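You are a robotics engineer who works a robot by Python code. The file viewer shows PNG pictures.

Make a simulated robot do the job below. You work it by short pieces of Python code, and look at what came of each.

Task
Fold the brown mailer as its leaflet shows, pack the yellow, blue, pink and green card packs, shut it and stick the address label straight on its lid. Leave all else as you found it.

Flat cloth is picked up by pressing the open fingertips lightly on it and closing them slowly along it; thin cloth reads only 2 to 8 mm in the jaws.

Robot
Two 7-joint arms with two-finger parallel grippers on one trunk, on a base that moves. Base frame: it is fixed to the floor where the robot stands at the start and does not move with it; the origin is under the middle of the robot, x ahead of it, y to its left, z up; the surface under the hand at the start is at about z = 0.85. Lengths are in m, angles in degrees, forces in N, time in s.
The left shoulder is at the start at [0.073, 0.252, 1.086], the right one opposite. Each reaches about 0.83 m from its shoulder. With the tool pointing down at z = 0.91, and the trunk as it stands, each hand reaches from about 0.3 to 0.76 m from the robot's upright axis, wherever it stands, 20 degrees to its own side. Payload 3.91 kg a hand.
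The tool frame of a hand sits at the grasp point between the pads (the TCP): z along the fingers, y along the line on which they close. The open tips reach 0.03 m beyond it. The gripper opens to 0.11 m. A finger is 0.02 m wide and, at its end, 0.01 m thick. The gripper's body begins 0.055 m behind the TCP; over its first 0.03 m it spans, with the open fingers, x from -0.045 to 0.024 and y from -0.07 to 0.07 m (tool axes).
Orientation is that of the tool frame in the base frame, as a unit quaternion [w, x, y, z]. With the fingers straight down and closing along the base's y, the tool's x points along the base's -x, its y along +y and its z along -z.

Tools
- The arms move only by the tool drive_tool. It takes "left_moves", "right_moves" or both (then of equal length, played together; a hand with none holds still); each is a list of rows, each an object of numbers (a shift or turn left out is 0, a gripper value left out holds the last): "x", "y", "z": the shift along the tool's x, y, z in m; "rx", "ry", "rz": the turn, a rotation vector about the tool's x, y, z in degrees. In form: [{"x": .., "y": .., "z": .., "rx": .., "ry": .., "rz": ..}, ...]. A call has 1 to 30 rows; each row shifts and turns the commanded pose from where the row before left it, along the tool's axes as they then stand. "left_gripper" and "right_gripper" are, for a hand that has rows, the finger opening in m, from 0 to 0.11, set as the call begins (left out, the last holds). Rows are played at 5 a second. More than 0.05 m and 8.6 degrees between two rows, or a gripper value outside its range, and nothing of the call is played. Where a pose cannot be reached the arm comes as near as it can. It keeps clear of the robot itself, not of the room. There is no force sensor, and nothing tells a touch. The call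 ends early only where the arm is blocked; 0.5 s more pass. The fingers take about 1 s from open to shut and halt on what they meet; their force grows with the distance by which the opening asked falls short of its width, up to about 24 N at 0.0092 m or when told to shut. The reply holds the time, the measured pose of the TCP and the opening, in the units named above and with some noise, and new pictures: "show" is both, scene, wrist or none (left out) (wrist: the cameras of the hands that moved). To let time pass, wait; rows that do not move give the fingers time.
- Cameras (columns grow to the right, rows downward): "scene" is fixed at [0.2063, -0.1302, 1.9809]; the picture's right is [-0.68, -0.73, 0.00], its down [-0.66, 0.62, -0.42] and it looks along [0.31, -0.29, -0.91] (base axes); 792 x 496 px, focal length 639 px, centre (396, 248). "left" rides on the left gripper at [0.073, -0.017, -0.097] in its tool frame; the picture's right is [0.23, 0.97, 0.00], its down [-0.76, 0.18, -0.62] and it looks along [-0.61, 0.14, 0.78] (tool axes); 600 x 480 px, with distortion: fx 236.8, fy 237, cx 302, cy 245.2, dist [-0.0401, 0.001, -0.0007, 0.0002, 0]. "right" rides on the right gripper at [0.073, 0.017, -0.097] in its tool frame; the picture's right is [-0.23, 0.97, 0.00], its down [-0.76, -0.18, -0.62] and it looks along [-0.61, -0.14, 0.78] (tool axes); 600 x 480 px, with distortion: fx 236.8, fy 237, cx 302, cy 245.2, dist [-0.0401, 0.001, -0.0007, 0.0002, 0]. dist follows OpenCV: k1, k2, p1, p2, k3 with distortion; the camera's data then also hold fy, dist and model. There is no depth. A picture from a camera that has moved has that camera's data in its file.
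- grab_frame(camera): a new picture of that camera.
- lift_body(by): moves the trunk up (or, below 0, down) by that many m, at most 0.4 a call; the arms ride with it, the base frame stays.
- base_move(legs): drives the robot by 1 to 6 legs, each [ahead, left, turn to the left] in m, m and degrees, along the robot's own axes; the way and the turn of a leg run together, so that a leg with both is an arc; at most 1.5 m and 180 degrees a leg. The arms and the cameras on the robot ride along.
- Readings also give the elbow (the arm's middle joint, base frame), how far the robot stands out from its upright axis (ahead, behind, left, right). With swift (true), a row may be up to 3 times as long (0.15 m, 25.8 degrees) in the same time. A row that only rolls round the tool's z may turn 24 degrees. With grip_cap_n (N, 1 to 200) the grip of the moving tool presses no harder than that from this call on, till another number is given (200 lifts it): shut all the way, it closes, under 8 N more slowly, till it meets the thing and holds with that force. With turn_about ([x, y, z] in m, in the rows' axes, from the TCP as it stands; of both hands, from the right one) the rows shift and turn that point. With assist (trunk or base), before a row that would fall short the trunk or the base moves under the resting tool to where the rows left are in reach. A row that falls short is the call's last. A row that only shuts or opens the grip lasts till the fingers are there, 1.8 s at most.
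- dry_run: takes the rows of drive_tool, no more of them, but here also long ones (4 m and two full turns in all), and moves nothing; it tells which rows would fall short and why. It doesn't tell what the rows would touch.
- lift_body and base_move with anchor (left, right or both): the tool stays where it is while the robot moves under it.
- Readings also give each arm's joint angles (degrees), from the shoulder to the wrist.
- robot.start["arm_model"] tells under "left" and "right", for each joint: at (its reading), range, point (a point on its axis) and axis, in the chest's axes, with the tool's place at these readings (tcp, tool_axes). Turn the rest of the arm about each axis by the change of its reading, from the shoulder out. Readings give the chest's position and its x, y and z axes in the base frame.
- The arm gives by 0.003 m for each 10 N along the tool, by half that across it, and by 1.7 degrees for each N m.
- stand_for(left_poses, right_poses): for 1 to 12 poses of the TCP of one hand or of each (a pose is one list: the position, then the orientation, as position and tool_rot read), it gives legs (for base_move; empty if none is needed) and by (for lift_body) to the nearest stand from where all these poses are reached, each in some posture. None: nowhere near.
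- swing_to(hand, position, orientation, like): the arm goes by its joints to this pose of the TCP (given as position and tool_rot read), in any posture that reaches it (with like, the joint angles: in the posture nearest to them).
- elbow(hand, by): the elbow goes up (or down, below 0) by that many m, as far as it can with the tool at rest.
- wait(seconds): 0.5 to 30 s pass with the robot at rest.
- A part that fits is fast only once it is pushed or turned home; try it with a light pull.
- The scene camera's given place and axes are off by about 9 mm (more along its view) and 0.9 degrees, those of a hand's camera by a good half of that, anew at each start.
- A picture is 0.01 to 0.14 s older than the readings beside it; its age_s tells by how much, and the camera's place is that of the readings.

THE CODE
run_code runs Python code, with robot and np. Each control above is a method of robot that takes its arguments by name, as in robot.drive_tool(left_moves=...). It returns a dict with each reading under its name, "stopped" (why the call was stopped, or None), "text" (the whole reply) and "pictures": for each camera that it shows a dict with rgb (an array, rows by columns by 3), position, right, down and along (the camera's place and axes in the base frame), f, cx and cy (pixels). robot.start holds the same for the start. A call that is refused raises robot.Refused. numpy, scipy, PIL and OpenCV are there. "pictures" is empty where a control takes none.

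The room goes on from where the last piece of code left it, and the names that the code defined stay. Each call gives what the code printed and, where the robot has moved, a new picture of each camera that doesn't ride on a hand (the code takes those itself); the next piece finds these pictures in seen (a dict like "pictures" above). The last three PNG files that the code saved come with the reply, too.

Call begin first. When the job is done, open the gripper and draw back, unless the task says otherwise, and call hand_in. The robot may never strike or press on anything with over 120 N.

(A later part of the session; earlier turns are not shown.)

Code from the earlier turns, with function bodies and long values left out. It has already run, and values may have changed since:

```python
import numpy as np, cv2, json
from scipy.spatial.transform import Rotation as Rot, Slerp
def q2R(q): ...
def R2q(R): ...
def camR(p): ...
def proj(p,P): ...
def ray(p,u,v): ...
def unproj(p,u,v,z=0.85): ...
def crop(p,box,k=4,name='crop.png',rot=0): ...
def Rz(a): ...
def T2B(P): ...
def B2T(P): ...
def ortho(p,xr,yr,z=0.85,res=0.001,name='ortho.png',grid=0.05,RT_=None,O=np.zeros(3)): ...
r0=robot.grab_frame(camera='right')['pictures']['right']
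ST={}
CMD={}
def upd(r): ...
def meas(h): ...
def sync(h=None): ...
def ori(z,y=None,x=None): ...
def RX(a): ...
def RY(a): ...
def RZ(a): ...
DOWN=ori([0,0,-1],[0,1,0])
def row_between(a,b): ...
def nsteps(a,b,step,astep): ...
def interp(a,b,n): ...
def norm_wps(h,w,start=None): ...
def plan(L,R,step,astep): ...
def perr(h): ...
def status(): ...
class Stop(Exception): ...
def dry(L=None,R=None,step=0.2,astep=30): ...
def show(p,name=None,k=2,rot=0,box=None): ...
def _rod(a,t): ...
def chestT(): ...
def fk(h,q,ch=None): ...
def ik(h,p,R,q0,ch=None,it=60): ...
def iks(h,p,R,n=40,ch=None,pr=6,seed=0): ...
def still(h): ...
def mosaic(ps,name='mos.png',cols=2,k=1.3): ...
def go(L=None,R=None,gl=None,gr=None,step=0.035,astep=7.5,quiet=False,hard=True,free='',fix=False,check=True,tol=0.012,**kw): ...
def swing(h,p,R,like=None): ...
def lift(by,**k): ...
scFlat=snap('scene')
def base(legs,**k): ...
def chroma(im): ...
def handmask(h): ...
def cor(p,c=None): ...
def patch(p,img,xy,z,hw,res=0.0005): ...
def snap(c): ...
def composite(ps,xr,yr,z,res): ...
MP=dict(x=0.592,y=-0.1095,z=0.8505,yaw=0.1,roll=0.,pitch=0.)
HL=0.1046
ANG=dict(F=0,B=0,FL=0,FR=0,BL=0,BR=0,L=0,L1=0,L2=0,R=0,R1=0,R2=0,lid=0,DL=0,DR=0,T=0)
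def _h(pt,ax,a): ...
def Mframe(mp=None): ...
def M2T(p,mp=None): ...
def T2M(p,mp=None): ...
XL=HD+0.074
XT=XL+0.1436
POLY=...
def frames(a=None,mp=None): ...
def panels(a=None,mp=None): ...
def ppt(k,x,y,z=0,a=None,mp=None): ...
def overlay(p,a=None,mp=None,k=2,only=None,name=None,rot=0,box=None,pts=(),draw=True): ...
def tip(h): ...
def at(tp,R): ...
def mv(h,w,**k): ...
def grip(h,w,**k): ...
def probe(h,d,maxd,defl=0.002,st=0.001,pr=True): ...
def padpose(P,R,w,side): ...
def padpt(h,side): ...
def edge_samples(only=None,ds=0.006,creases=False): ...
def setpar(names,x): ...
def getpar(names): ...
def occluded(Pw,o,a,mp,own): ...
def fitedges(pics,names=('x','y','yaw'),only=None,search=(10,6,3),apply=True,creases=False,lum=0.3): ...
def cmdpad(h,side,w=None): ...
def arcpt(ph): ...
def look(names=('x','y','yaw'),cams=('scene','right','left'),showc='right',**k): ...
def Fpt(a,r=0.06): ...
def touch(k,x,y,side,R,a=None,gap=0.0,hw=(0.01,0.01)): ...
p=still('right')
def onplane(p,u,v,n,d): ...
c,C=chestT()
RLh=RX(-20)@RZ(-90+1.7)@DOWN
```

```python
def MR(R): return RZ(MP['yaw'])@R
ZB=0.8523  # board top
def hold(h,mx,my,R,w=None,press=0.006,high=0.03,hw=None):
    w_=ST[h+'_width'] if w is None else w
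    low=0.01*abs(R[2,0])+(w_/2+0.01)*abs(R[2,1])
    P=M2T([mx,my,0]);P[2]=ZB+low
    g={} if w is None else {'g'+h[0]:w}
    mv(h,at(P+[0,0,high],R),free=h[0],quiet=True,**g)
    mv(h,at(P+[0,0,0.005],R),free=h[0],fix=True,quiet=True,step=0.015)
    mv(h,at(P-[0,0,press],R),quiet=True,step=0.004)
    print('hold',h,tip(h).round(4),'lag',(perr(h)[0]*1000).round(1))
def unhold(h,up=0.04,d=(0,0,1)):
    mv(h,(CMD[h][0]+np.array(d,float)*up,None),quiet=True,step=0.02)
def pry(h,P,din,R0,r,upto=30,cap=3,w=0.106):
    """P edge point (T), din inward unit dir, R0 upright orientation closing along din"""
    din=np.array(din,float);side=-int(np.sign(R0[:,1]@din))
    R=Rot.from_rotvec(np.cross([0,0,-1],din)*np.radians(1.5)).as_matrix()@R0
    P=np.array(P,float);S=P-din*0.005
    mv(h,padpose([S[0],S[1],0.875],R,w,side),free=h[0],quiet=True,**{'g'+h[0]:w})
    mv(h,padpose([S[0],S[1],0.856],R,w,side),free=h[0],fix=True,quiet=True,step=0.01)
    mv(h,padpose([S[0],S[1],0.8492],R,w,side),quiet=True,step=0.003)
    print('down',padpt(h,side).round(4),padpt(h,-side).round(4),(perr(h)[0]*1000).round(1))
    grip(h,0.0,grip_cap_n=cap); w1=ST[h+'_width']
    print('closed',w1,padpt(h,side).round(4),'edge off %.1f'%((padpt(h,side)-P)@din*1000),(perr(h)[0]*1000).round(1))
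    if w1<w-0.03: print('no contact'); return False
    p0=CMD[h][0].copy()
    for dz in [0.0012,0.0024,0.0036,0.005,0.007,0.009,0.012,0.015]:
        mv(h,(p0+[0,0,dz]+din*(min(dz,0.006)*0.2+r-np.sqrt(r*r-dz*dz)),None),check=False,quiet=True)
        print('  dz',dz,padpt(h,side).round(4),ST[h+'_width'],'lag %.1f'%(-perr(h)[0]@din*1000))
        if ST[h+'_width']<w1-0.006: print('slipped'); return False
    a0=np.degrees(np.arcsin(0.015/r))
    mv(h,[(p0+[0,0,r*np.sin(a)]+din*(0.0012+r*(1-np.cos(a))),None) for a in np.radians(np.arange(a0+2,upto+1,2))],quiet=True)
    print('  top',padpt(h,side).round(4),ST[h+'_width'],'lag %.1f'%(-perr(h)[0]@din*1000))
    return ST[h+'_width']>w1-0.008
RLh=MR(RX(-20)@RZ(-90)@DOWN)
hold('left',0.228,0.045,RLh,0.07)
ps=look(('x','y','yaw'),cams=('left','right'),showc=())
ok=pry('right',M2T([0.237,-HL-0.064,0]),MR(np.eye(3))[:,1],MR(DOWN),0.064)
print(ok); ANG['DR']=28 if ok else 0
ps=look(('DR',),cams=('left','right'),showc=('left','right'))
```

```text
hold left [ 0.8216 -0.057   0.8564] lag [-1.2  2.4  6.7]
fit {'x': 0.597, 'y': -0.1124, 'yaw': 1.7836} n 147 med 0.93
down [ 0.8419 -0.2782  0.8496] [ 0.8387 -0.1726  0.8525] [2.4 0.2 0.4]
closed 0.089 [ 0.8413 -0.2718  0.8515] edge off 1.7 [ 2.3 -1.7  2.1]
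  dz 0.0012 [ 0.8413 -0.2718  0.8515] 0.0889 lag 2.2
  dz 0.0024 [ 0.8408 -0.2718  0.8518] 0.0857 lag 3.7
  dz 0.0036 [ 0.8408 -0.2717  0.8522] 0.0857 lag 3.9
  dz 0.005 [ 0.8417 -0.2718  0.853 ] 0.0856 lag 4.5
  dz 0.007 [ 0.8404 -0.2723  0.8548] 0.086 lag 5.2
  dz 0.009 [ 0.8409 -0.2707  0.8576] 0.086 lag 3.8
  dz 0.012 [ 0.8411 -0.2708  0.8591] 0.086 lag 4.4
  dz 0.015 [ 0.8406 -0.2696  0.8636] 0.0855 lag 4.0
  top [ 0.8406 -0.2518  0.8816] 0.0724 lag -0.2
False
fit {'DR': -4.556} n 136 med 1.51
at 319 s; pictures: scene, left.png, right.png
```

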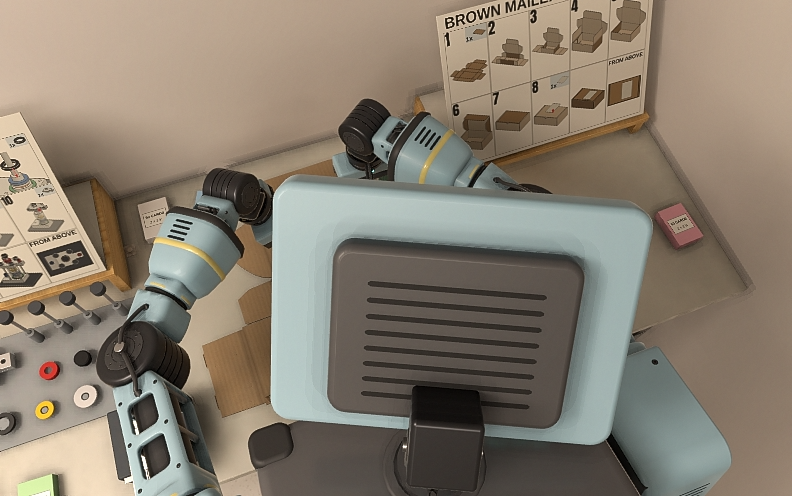

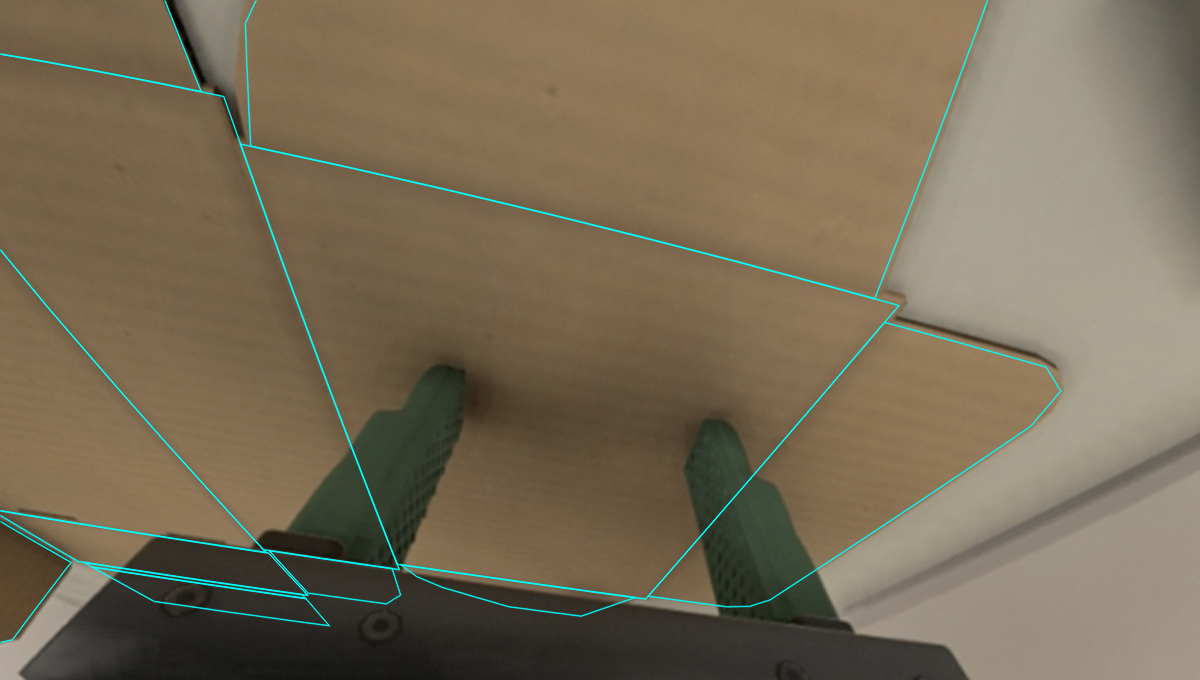

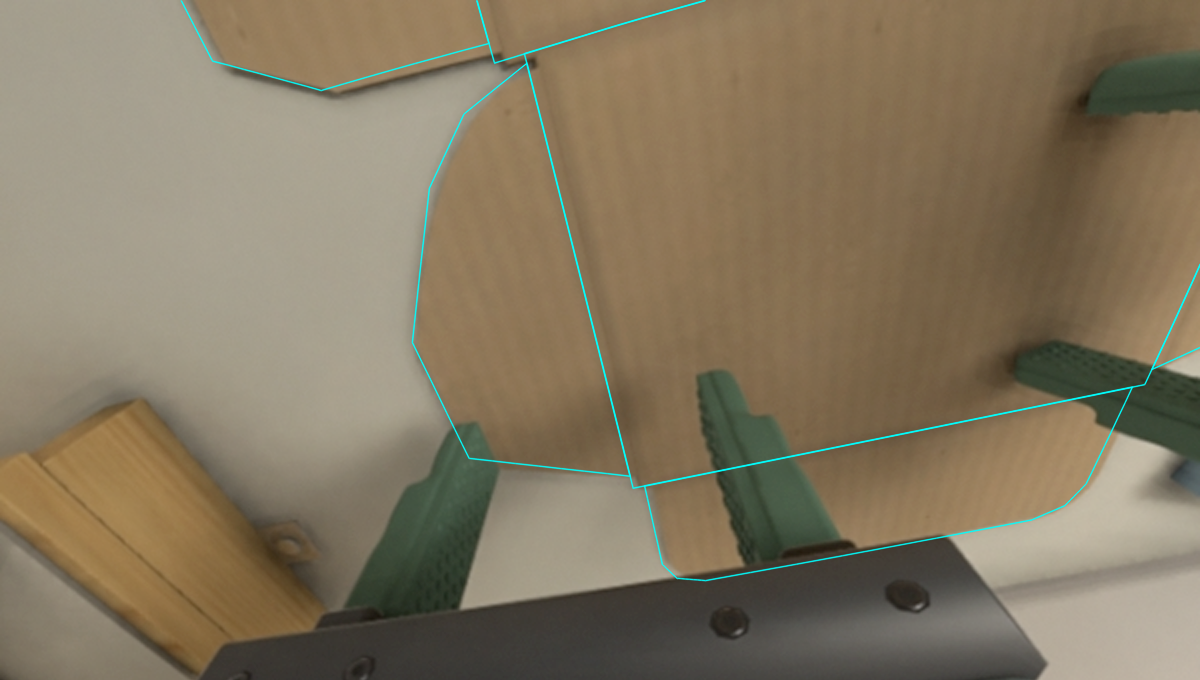

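```python
grip('right',0.106)
go(R=([0.84,-0.29,0.90],RZ(90)@RY(-30)@DOWN),free='r')
ANG['DR']=3
ps=look(('x','y','yaw','DR'),cams=('left','right'),showc=())
overlay(ps['right'],draw=False)
```

```text
left pos [ 0.8211 -0.0461  0.8838] err mm [-1.3  3.1  5.9] deg [ 0.3 -0.2 -0.1] w 0.07 q [88.2, 14.9, -75.1, 57.9, 82.8, -73.6, -49.9] elb [0.57 0.2  1.1 ]
right pos [ 0.8403 -0.292   0.9007] err mm [ 0.3 -2.   0.7] deg [-0.   0.1  0.4] w 0.1062 q [84.5, 25.6, -63.3, 54.1, 91.3, -77.7, -70.1] elb [ 0.55 -0.48  1.08]
fit {'x': 0.5976, 'y': -0.1114, 'yaw': 2.0653, 'DR': 0.2151} n 254 med 0.89
at 325 s; pictures: scene, right.png
```

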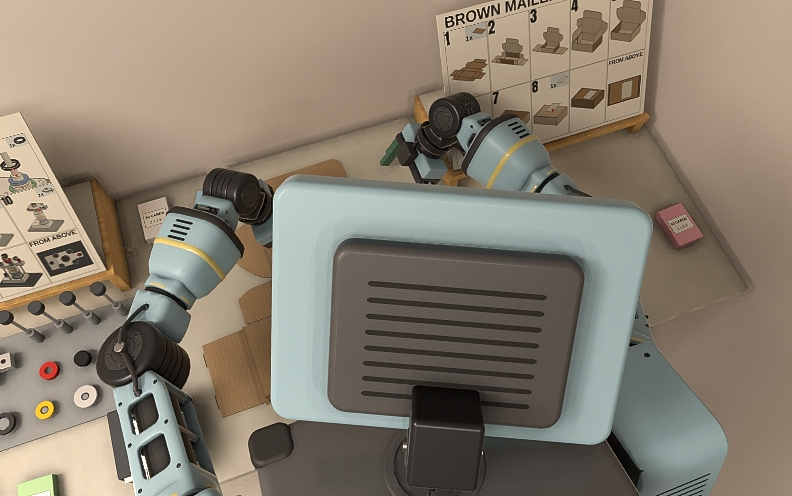

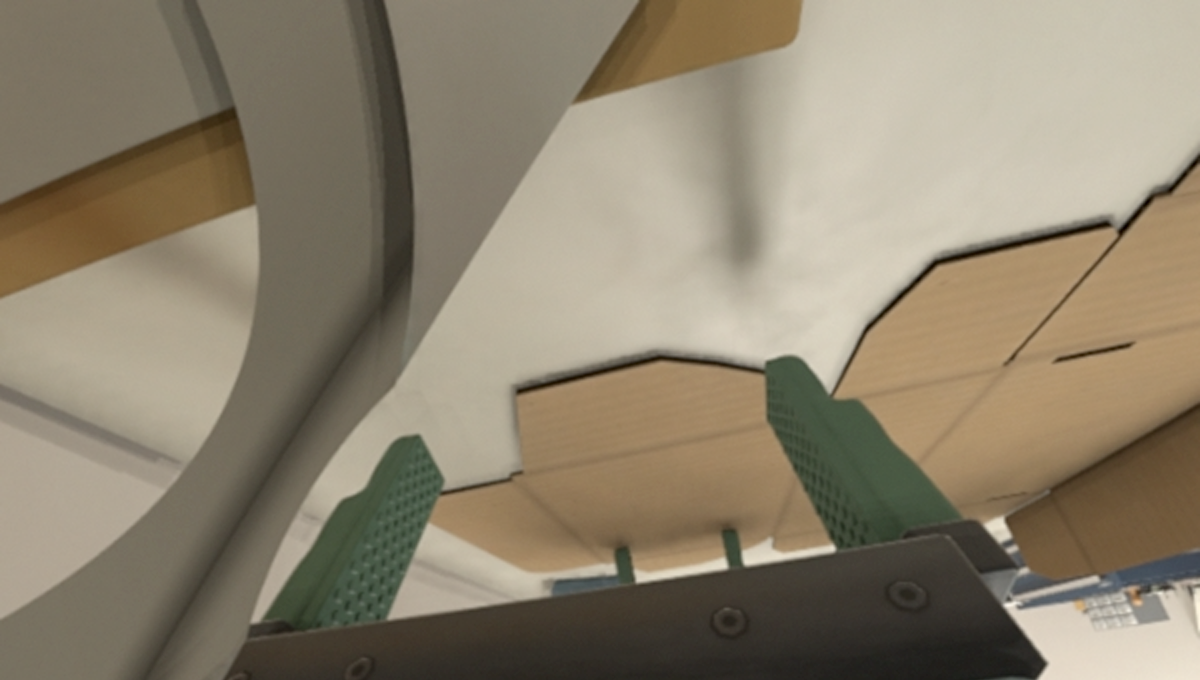

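```python
go(R=[([0.825,-0.25,0.91],RZ(90)@RY(-15)@DOWN),([0.80,-0.23,0.93],RZ(45)@DOWN),([0.82,-0.23,0.92],DOWN)],free='r')
scF=cor(scFlat)
ortho(scF,(0.38,1.1),(-0.9,0.6),z=0.851,name='o1.png');
def tri(*obs):
    A=0;b=0
    for p,u,v in obs:
        r=B2T(ray(p,u,v));o=B2T(p['position']);M=np.eye(3)-np.outer(r,r);A=A+M;b=b+M@o
    P=np.linalg.solve(A,b)
    return P,[np.round(proj(p,T2B(P))-[u,v],1) for p,u,v in obs]
l0=cor(dict(robot.start['pictures'].get('left',{}),cam='left')) if 'left' in robot.start['pictures'] else None
r0['cam']='right'; r0c=cor(r0)
print('label corner',tri((scF,122,425),(r0c,1103/2,483/2)),tri((scF,170,409),(r0c,1029/2,467/2)),tri((scF,184,478),(r0c,1155/2,321/2)))
print('leaflet',B2T(unproj(scF,452,188,0.851)),B2T(unproj(scF,455,170,0.89)),B2T(unproj(scF,436,16,1.15)))
```

```text
left pos [ 0.8211 -0.0462  0.8838] err mm [-1.4  3.   5.9] deg [ 0.3 -0.2 -0.1] w 0.07 q [88.0, 14.8, -75.1, 57.6, 82.9, -73.5, -50.1] elb [0.57 0.2  1.09]
right pos [ 0.8201 -0.2282  0.9203] err mm [0.1 1.8 0.3] deg [-0.1  0.1 -0.5] w 0.1062 q [92.2, 13.8, -74.7, 59.1, 70.3, -91.1, 43.4] elb [ 0.58 -0.42  1.12]
label corner (array([0.54410159, 0.29211649, 0.92340518]), [array([-0. , -0.6]), array([ 0.4, -0.5])]) (array([0.54163961, 0.21452238, 0.92704321]), [array([-0., -0.]), array([ 0., -0.])]) (array([0.43027554, 0.21564123, 0.92648466]), [array([0.1, 0.2]), array([-0.1,  0.3])])
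leaflet [ 0.81010311 -0.39215451  0.851     ] [ 0.82681819 -0.40103101  0.89      ] [ 0.9836228  -0.39953955  1.15      ]
at 328 s; pictures: scene, o1.png
```

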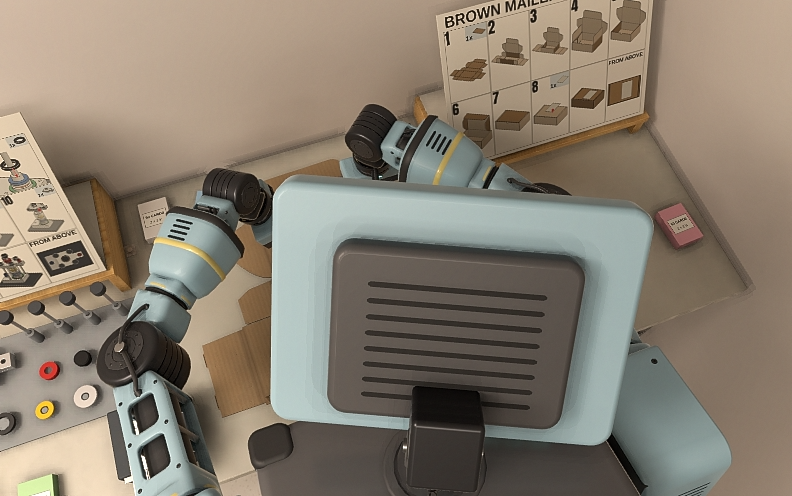

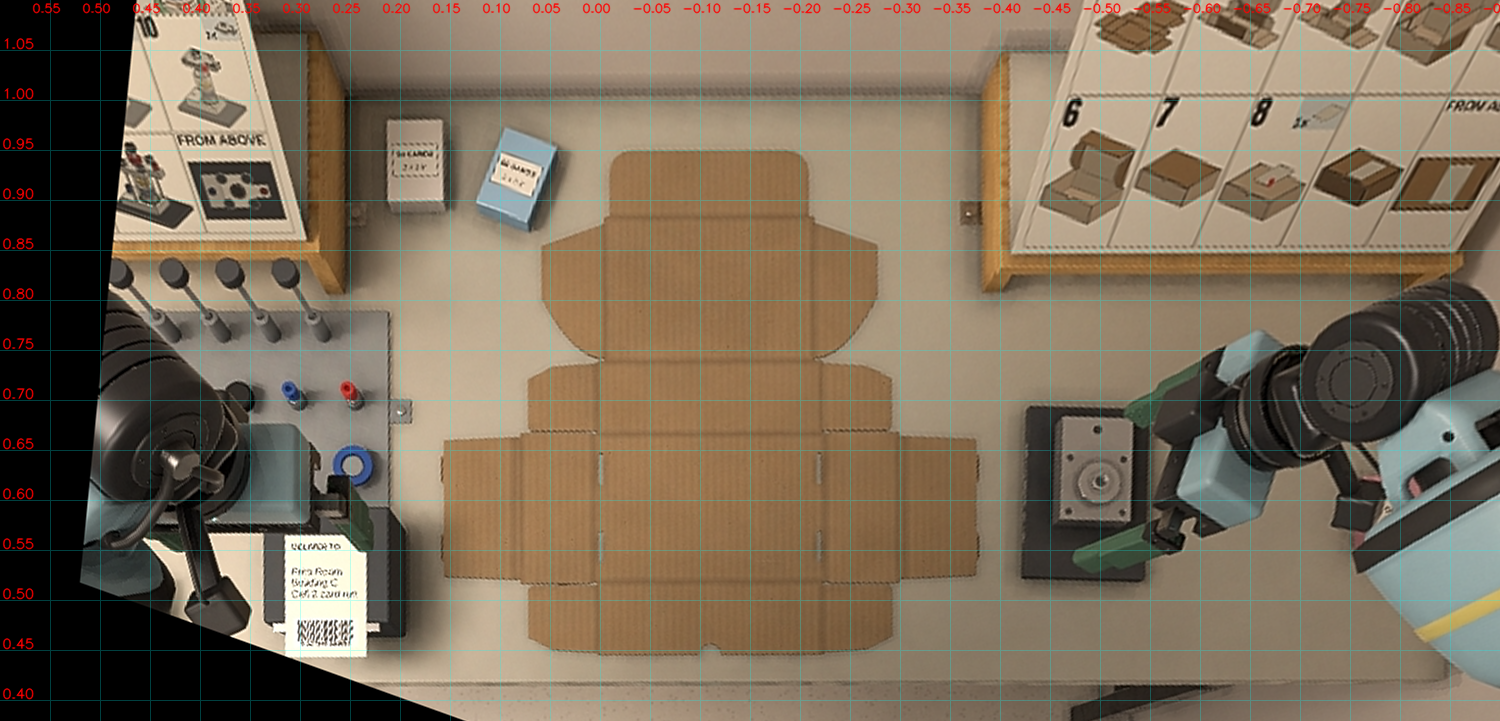

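```python
OBS={'backwall':([1.003,-2,0],[2,2,3]),'rightwall':([-1,-2,0],[2,-0.85,3]),'bench':([0.418,-2,0.8],[2,2,0.8506]),
 'plate':([0.52,-0.55,0.8],[0.695,-0.42,0.895]),'disp':([0.43,0.19,0.8],[0.58,0.32,0.93]),'tray':([0.58,0.21,0.8],[0.8,0.9,0.89]),'screws':([0.75,0.25,0.8],[0.8,0.6,0.96]),
 'blue':([0.868,0.04,0.8],[0.96,0.125,0.878]),'white':([0.885,0.15,0.8],[0.97,0.215,0.878])}
for i in range(7):
    OBS['standR%d'%i]=([0.808+i*0.025,-0.85,0.8],[1.01,-0.38,0.91+i*0.042]); OBS['standL%d'%i]=([0.805+i*0.025,0.25,0.8],[1.01,0.8,0.91+i*0.042])
def handpts(h,w):
    s_=-1 if h=='left' else 1;S=[];N=[]
    for sy in(1,-1):
        for x in(-0.01,0.01):
            for z,t in((0.03,0.01),(0.018,0.01),(0.005,0.016),(-0.012,0.017),(-0.03,0.018),(-0.05,0.018)):
                for y in(w/2,w/2+t): S.append((x,sy*y,z,0));N.append('finger')
    for x in(-0.045,-0.01,0.024):
        for y in np.linspace(-0.07,0.07,7):
            for z in(-0.056,-0.085,-0.105): S.append((x,y,z,0));N.append('body')
    for sy in(1,-1):
        for x in(-0.015,0.015): S.append((x,sy*(w/2+0.025),-0.055,0));N.append('body')
    S.append((0.082,s_*0.019,-0.108,0.026));N.append('cam');S.append((0.06,s_*0.014,-0.13,0.012));N.append('cam')
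    S+= [(0,0,-0.135,0.05),(0,0,-0.19,0.068)];N+=['wrist','wrist']
    return np.array(S),np.array(N)
def handworld(h,pose,w):
    S,N=handpts(h,w);return S[:,:3]@pose[1].T+pose[0],S[:,3],N
def roomclear(h,pose,w,skip=()):
    P,r,N=handworld(h,pose,w);best=(9,None,None)
    for k,(lo,hi) in OBS.items():
        if k in skip: continue
        q=np.maximum(np.array(lo)-P,P-np.array(hi));d=np.linalg.norm(np.maximum(q,0),axis=1)+np.minimum(q.max(1),0)-r
        if k=='bench': d=np.where(N=='finger',d+0.016,d)
        i=d.argmin()
        if d[i]<best[0]: best=(round(float(d[i]),4),k,N[i])
    return best
def boxclear(h,pose,w,a=None,parts=None,skip=()):
    P,r,N=handworld(h,pose,w);T=frames(a);out={}
    for k in POLY:
        if k in skip: continue
        Ti=np.linalg.inv(T[k]);p=P@Ti[:3,:3].T+Ti[:3,3];cnt=(np.array(POLY[k])*1000).astype(np.float32)
        e=np.array([max(0,-cv2.pointPolygonTest(cnt,(float(x*1000),float(y*1000)),True))/1000 for x,y,_ in p])
        d=np.hypot(e,p[:,2])-r
        for n in set(N):
            if parts and n not in parts: continue
            v=d[N==n].min()
            if v<out.get(n,(9,))[0]: out[str(n)]=(round(float(v),3),k)
    return out
_go1=go
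def go(L=None,R=None,gl=None,gr=None,skip=(),**k):
    if L is not None or R is not None:
        P=plan(L,R,0.02,8)
        for h in P:
            g=gl if h=='left' else gr
            w=max(ST[h+'_width'],g or 0)
            c0=roomclear(h,P[h][0],w,skip)
            c=min((roomclear(h,q,w,skip) for q in P[h][1:]),key=lambda t:t[0])
            if c[0]<0.004 and c[0]<c0[0]-0.0005: print('ROOM',h,c); raise Stop('room')
    return _go1(L,R,gl,gr,**k)
print(roomclear('right',(np.array([0.84,-0.29,0.90]),RZ(90)@RY(-30)@DOWN),0.106))
def pry(h,P,din,R0,r,cap=3,w=0.106,dzs=(0.0012,0.0024,0.0036,0.005,0.007,0.009,0.012,0.015),tilt=1.5,zp=0.8487):
    din=np.array(din,float);side=-int(np.sign(R0[:,1]@din))
    R=Rot.from_rotvec(np.cross([0,0,-1],din)*np.radians(tilt)).as_matrix()@R0
    P=np.array(P,float);S=P-din*0.005
    mv(h,padpose([S[0],S[1],0.875],R,w,side),free=h[0],quiet=True,**{'g'+h[0]:w})
    mv(h,padpose([S[0],S[1],0.856],R,w,side),free=h[0],fix=True,quiet=True,step=0.01)
    mv(h,padpose([S[0],S[1],zp+0.01*np.sin(np.radians(tilt))],R,w,side),quiet=True,step=0.003)
    print('down',padpt(h,side).round(4),padpt(h,-side).round(4),(perr(h)[0]*1000).round(1))
    grip(h,0.0,grip_cap_n=cap); w1=ST[h+'_width']
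    print('closed',w1,padpt(h,side).round(4),'edge off %.1f'%((padpt(h,side)-P)@din*1000),(perr(h)[0]*1000).round(1))
    if w1<w-0.03: print('no contact'); return False
    p0=CMD[h][0].copy()
    for dz in dzs:
        mv(h,(p0+[0,0,dz]+din*(min(dz,0.006)*0.1+r-np.sqrt(r*r-dz*dz)),None),check=False,quiet=True)
        print('  dz',dz,padpt(h,side).round(4),ST[h+'_width'],'lag %.1f'%(-perr(h)[0]@din*1000))
        if ST[h+'_width']<w1-0.007: print('slipped'); return False
    return True
ps=look(('x','y','yaw'),cams=('left','right'),showc=())
ok=pry('right',M2T([0.237,-HL-0.064,0]),MR(np.eye(3))[:,1],MR(DOWN),0.064,dzs=(0.0012,0.0024,0.0036,0.005,0.007,0.009,0.012,0.015,0.018))
if ok:
    for i in range(4):
        upd(robot.wait(seconds=5)); print(ST['right_width'],padpt('right',-1).round(4))
ANG['DR']=12
ps=look(('DR',),cams=('left','right'),showc=('right'))
```

```text
(-0.0164, 'standR3', np.str_('wrist'))
fit {'x': 0.5979, 'y': -0.1115, 'yaw': 2.1306} n 132 med 0.68
down [ 0.8441 -0.2749  0.8509] [ 0.8398 -0.1688  0.8535] [2.7 1.4 1.9]
closed 0.0912 [ 0.8447 -0.2702  0.8495] edge off 0.9 [ 3.8 -1.5  0.5]
  dz 0.0012 [ 0.8447 -0.2701  0.8496] 0.0911 lag 1.7
  dz 0.0024 [ 0.8446 -0.2702  0.8497] 0.0911 lag 1.9
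  dz 0.0036 [ 0.8447 -0.27    0.8501] 0.0903 lag 2.3
  dz 0.005 [ 0.8435 -0.27    0.8519] 0.0902 lag 2.4
  dz 0.007 [ 0.8437 -0.2697  0.852 ] 0.0903 lag 2.3
  dz 0.009 [ 0.8432 -0.2702  0.8559] 0.0902 lag 3.1
  dz 0.012 [ 0.8415 -0.2709  0.8582] 0.0906 lag 4.0
  dz 0.015 [ 0.8431 -0.2692  0.8612] 0.0901 lag 3.2
  dz 0.018 [ 0.8436 -0.2674  0.8644] 0.0902 lag 2.2
0.0906 [ 0.8436 -0.2674  0.8644]
0.0906 [ 0.8436 -0.2674  0.8644]
0.0906 [ 0.8437 -0.2674  0.8644]
0.0906 [ 0.8437 -0.2674  0.8644]
fit {'DR': 11.2123} n 127 med 0.53
at 364 s; pictures: scene, right.png
```

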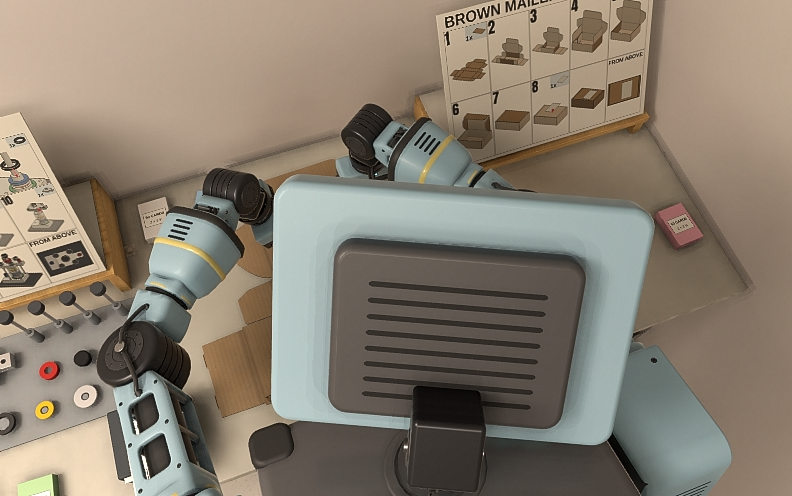

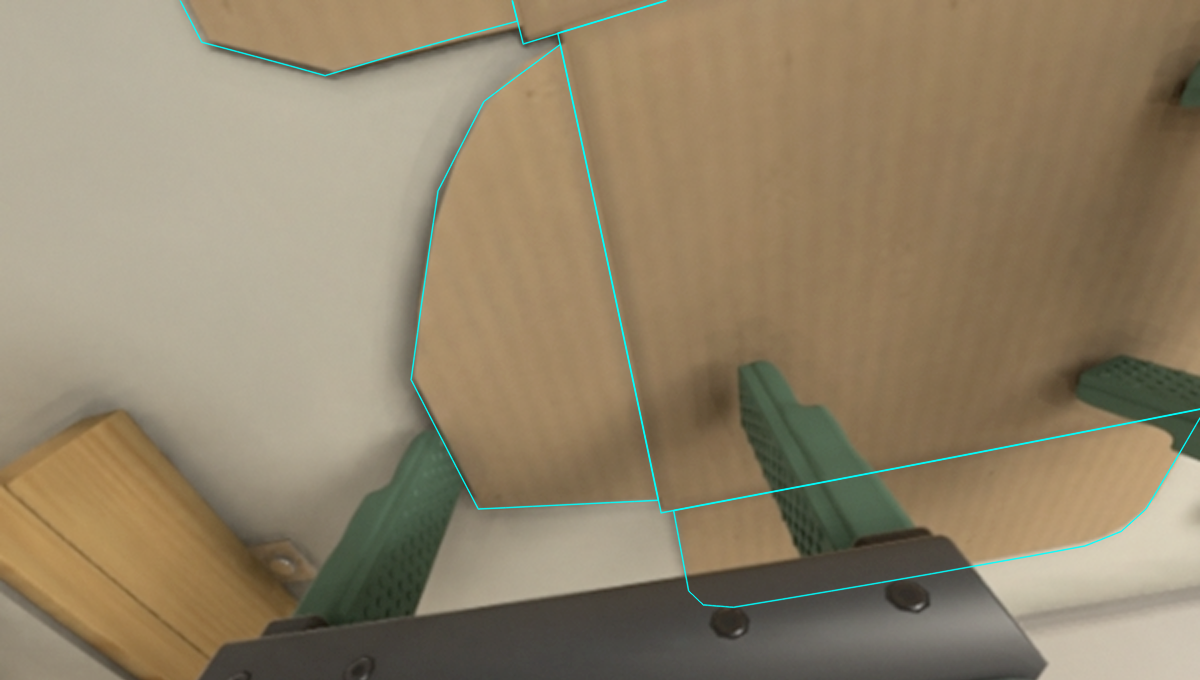

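```python
def pry_more(h,din,r,zs,lag=0.0035):
    din=np.array(din,float);side=-int(np.sign(CMD[h][1][:,1]@din));w1=ST[h+'_width']
    for dz in zs:
        z=padpt(h,side)[2]-0.8505
        di=np.sqrt(r*r-z*z)-np.sqrt(r*r-(z+dz)**2)+0.5*(lag+perr(h)[0]@din)
        mv(h,(CMD[h][0]+[0,0,dz]+din*di,None),check=False,quiet=True)
        print('  ',padpt(h,side).round(4),ST[h+'_width'],'lag %.1f'%(-perr(h)[0]@din*1000))
        if ST[h+'_width']<w1-0.005: print('slipped'); return False
    return True
din=MR(np.eye(3))[:,1]
ok=pry_more('right',din,0.064,[0.003]*5)
if ok: upd(robot.wait(seconds=15)); print(ST['right_width'])
ANG['DR']=25 if ok else 8
ps=look(('DR',),cams=('left','right'),showc=('right'))
```

```text
[ 0.8425 -0.268   0.8681] 0.091 lag 3.7
   [ 0.8436 -0.2662  0.8709] 0.0907 lag 3.0
   [ 0.8432 -0.2654  0.8748] 0.0904 lag 3.6
   [ 0.8432 -0.2631  0.8773] 0.0907 lag 2.5
   [ 0.8436 -0.2617  0.8808] 0.0907 lag 3.1
0.0906
fit {'DR': 36.4586} n 131 med 1.00
at 386 s; pictures: scene, right.png
```

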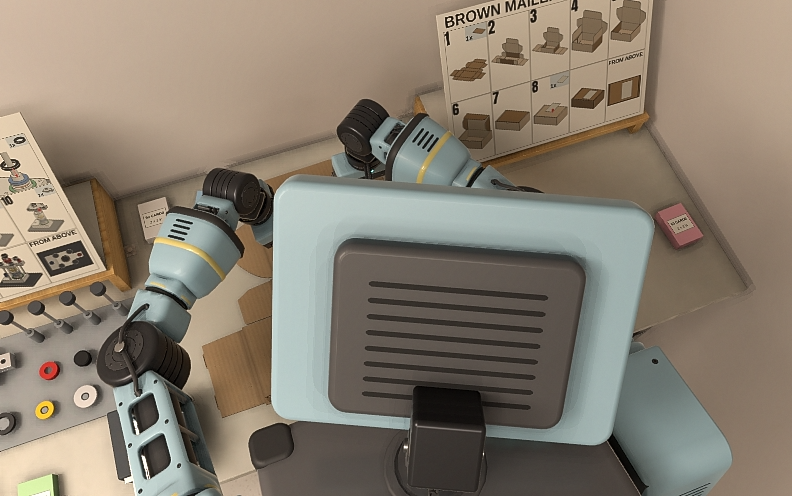

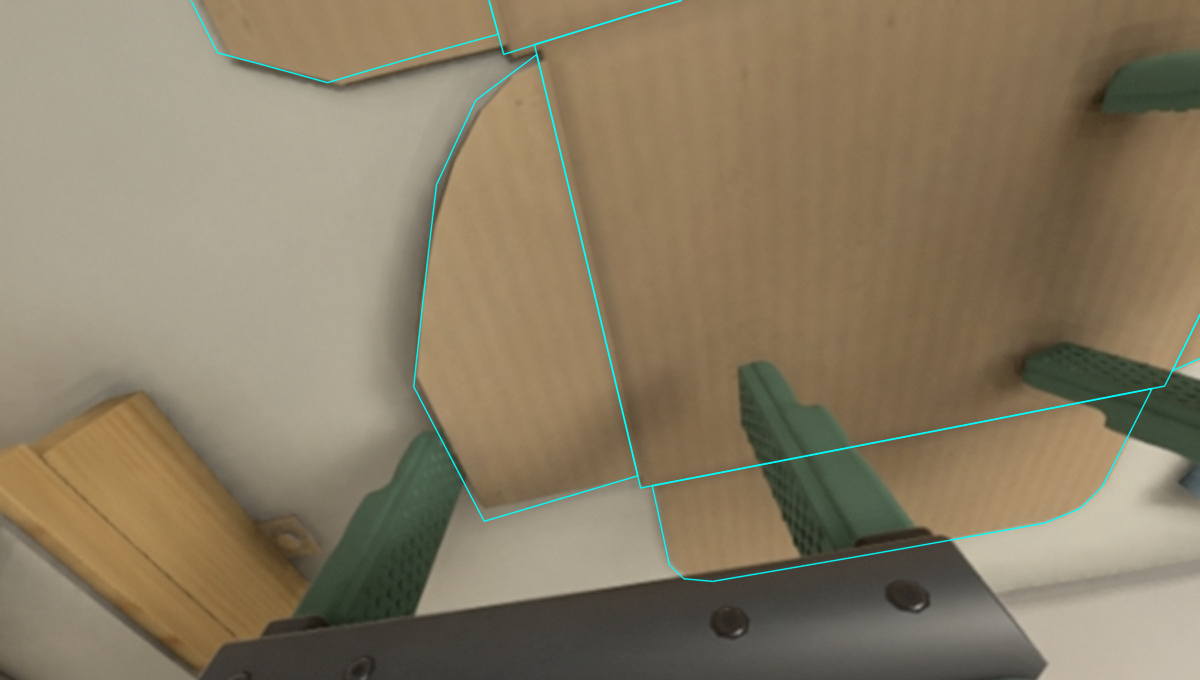

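```python
grip('right',0.11,grip_cap_n=200)
go(R=[(CMD['right'][0]+[0,-0.005,0.05],None),([0.72,-0.26,0.98],RY(-15)@DOWN)],quiet=True)
ANG['DR']=16
ps=look(('x','y','yaw','DR'),cams=('left','right'),showc=())
m0=dict(MP)
pL,RL=CMD['left']
def about(pose,c,R,d=(0,0,0)):
    c=np.array(c,float);return (c+R@(pose[0]-c)+np.array(d,float),R@pose[1])
tgt=about((pL+[0,0,0.0025],RL),M2T([0,0,0]),RZ(-MP['yaw']),[-0.068,0,0])
go(L=[(pL+[0,0,0.0025],RL),tgt],step=0.006)
ps=look((),cams=('left','right'),showc=('left'))
MP['x']-=0.068;MP['yaw']=0
overlay(ps['right']);
```

```text
fit {'x': 0.5978, 'y': -0.111, 'yaw': 2.1477, 'DR': 14.2825} n 194 med 0.50
left pos [ 0.7556 -0.0572  0.884 ] err mm [-1.   0.4  3.6] deg [ 0.1 -0.3  0.2] w 0.069 q [84.4, 22.8, -75.9, 79.5, 79.0, -73.6, -37.9] elb [0.55 0.24 1.07]
right pos [ 0.7222 -0.2583  0.9832] err mm [2.2 1.7 3.2] deg [ 0.1  0.3 -0.1] w 0.1094 q [90.4, 34.9, -72.9, 107.0, 63.5, -94.4, 67.0] elb [ 0.54 -0.53  1.12]
at 394 s; pictures: scene, left.png, right.png
```

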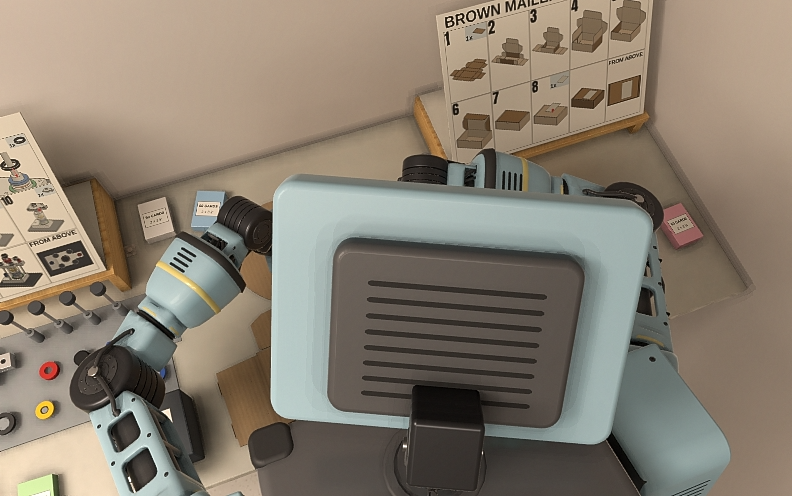

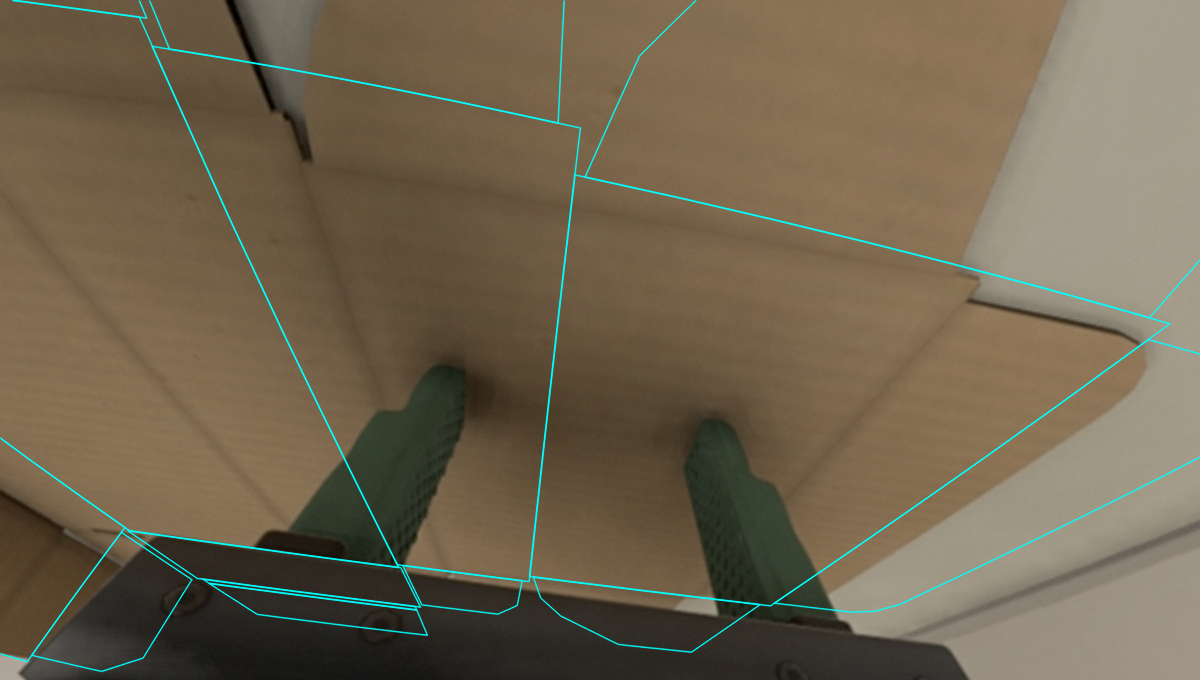

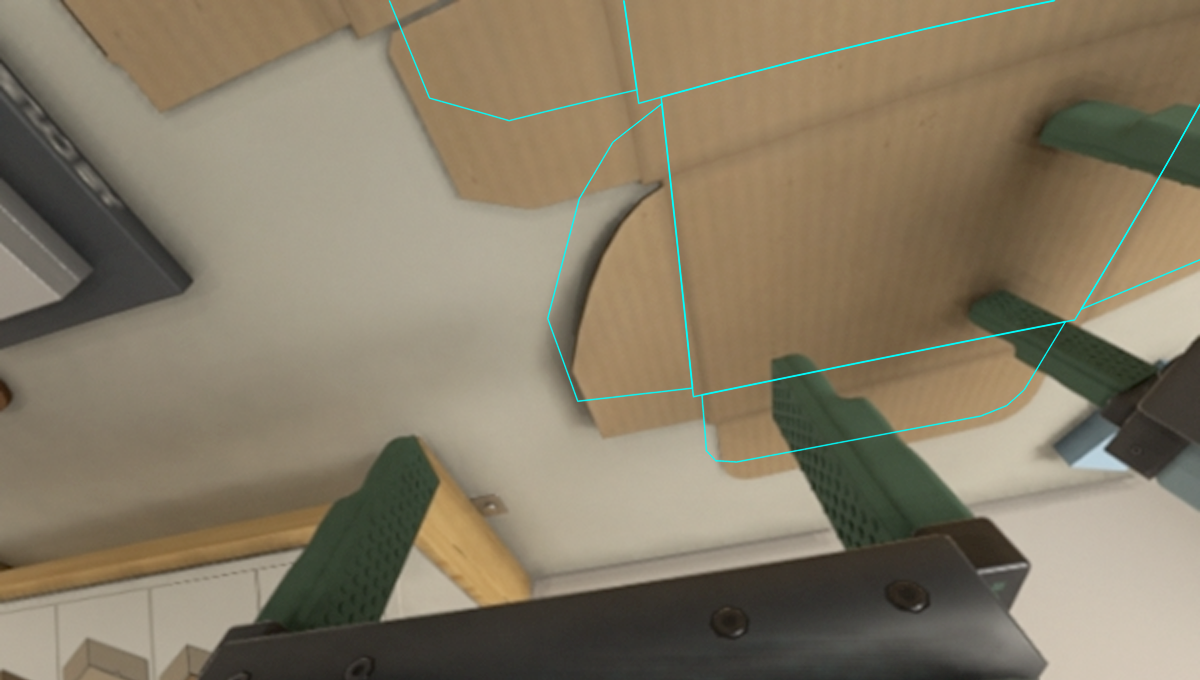

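```python
P1=T2M(B2T(unproj(ps['right'],662/2,185/2,0.8515)));P2=T2M(B2T(unproj(ps['right'],718/2,423/2,0.8515)));print(P1,P2,XL,XT,HL)
MP['x']+=P1[0]-XL;MP['y']+=P1[1]+HL
fitedges(list(ps.values()),('x','y','yaw','DR'),search=(20,10,5,3));overlay(ps['right']);overlay(ps['left']);
```

```text
[ 0.17634659 -0.1077828   0.0002    ] [ 3.17849673e-01 -9.06875987e-02  2.00000000e-04] 0.1476 0.2912 0.1046
fit {'x': 0.5497, 'y': -0.1254, 'yaw': 4.2908, 'DR': 13.5336} n 176 med 0.50
at 394 s; pictures: right.png, left.png
```

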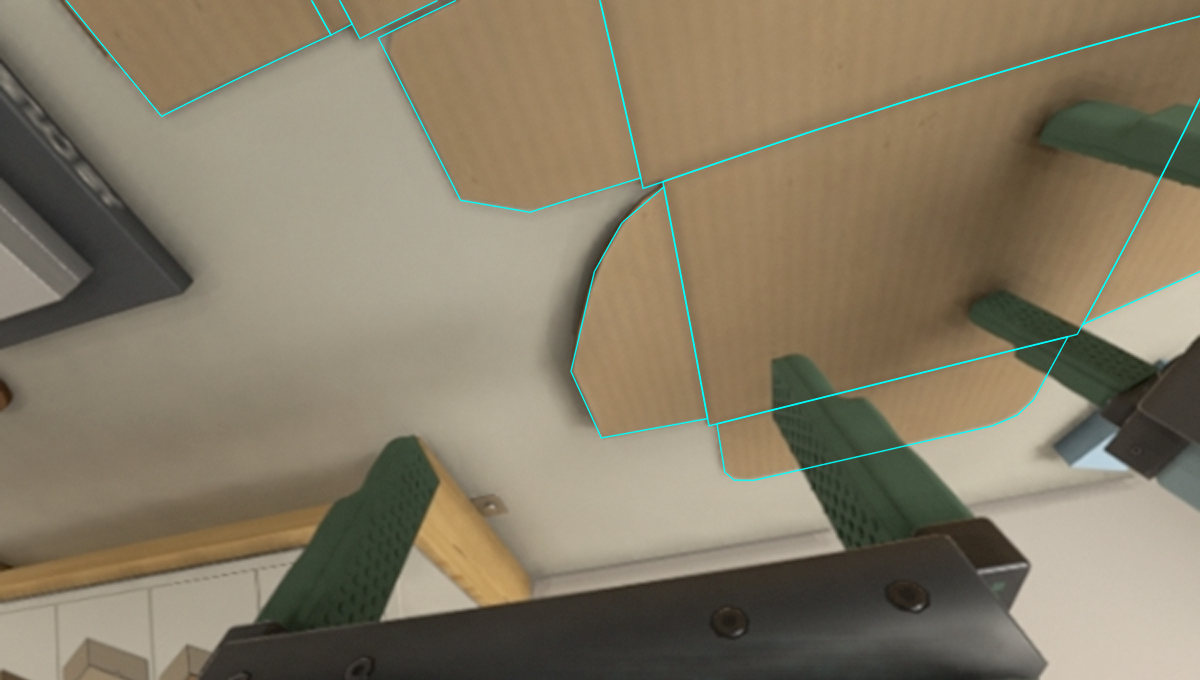

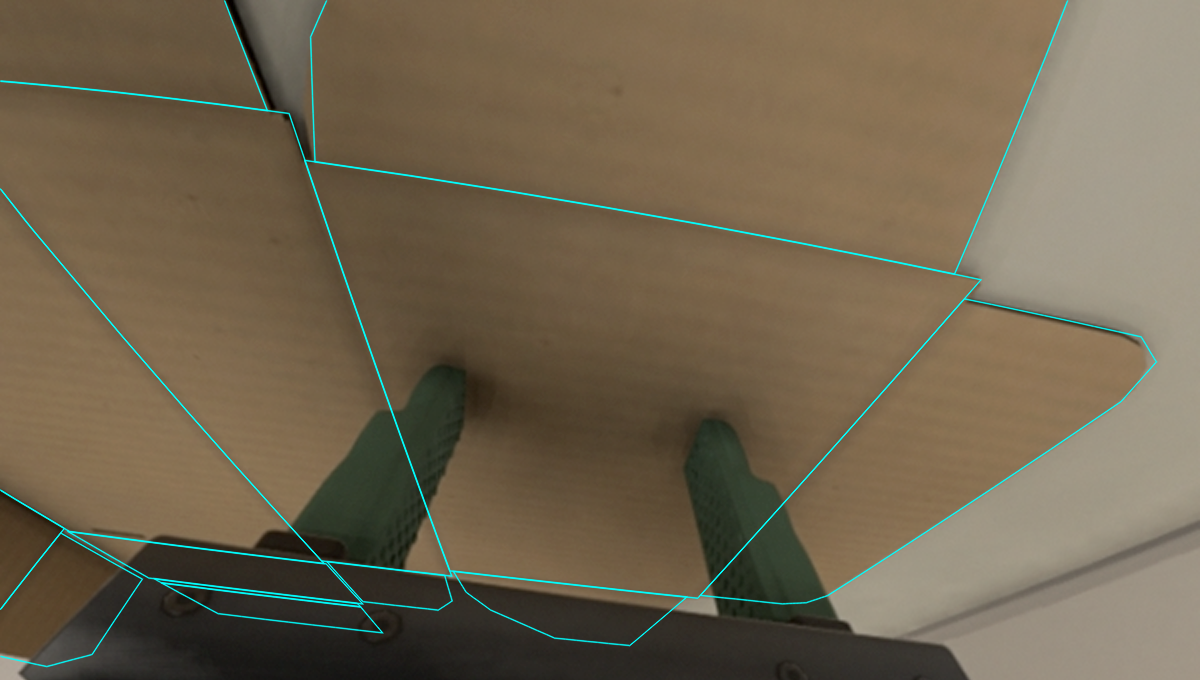

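```python
unhold('left',0.08)
go(L=([0.66,0.0,1.03],RZ(-45)@DOWN),R=([0.70,-0.28,1.03],DOWN),free='lr',quiet=True)
base([[-0.05,0,0]])
RLb=MR(RY(-30)@DOWN);print(RLb.round(2))
P=M2T([0.02,0.02,0.006])
print(boxclear('left',at(P,RLb),0.08,dict(B=110),parts=('body','cam','wrist')))
go(L=at(P+[0,0,0.10],RLb),gl=0.08,free='l')
hold('left',0.02,0.02,RLb,0.08)
ps=look(('x','y','yaw','DR'),cams=('left','right'),showc=('left','right'));status()
```

```text
None [ 0.166 -0.112  0.   ] -23.8 [ 0.192 -0.113  1.21 ]
[[-0.86 -0.07  0.5 ]
 [-0.06  1.    0.04]
 [-0.5   0.   -0.87]]
{'body': (0.019, 'lid'), 'wrist': (0.019, 'T'), 'cam': (0.017, 'F')}
left pos [ 0.5511 -0.1054  0.9826] err mm [-2.1 -0.3 -0.7] deg [-0.2 -0.3  0.1] w 0.0797 q [99.4, 13.3, -92.5, 123.8, 51.3, -103.2, 111.2] elb [0.54 0.19 1.15]
right pos [ 0.6497 -0.2811  1.0248] err mm [-0.9 -1.1 -1. ] deg [0. 0. 0.] w 0.1094 q [96.6, 36.2, -71.2, 102.7, 82.6, -102.9, 64.0] elb [ 0.49 -0.54  1.15]
hold left [ 0.5703 -0.1044  0.8581] lag [ 1.6 -0.5  6.5]
fit {'x': 0.5486, 'y': -0.1268, 'yaw': 4.3914, 'DR': 15.9685} n 227 med 0.49
left pos [ 0.5548 -0.1056  0.8838] err mm [ 1.6 -0.5  6.5] deg [ 0.1 -1.1 -0. ] w 0.0794 q [91.4, 12.7, -103.5, 117.0, 37.9, -95.0, 112.4] elb [0.52 0.18 1.1 ]
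right pos [ 0.6487 -0.2809  1.0254] err mm [-1.9 -0.9 -0.4] deg [0. 0. 0.] w 0.1094 q [96.5, 36.2, -71.2, 102.7, 82.5, -102.8, 64.0] elb [ 0.49 -0.54  1.15]
at 404 s; pictures: scene, left.png, right.png
```

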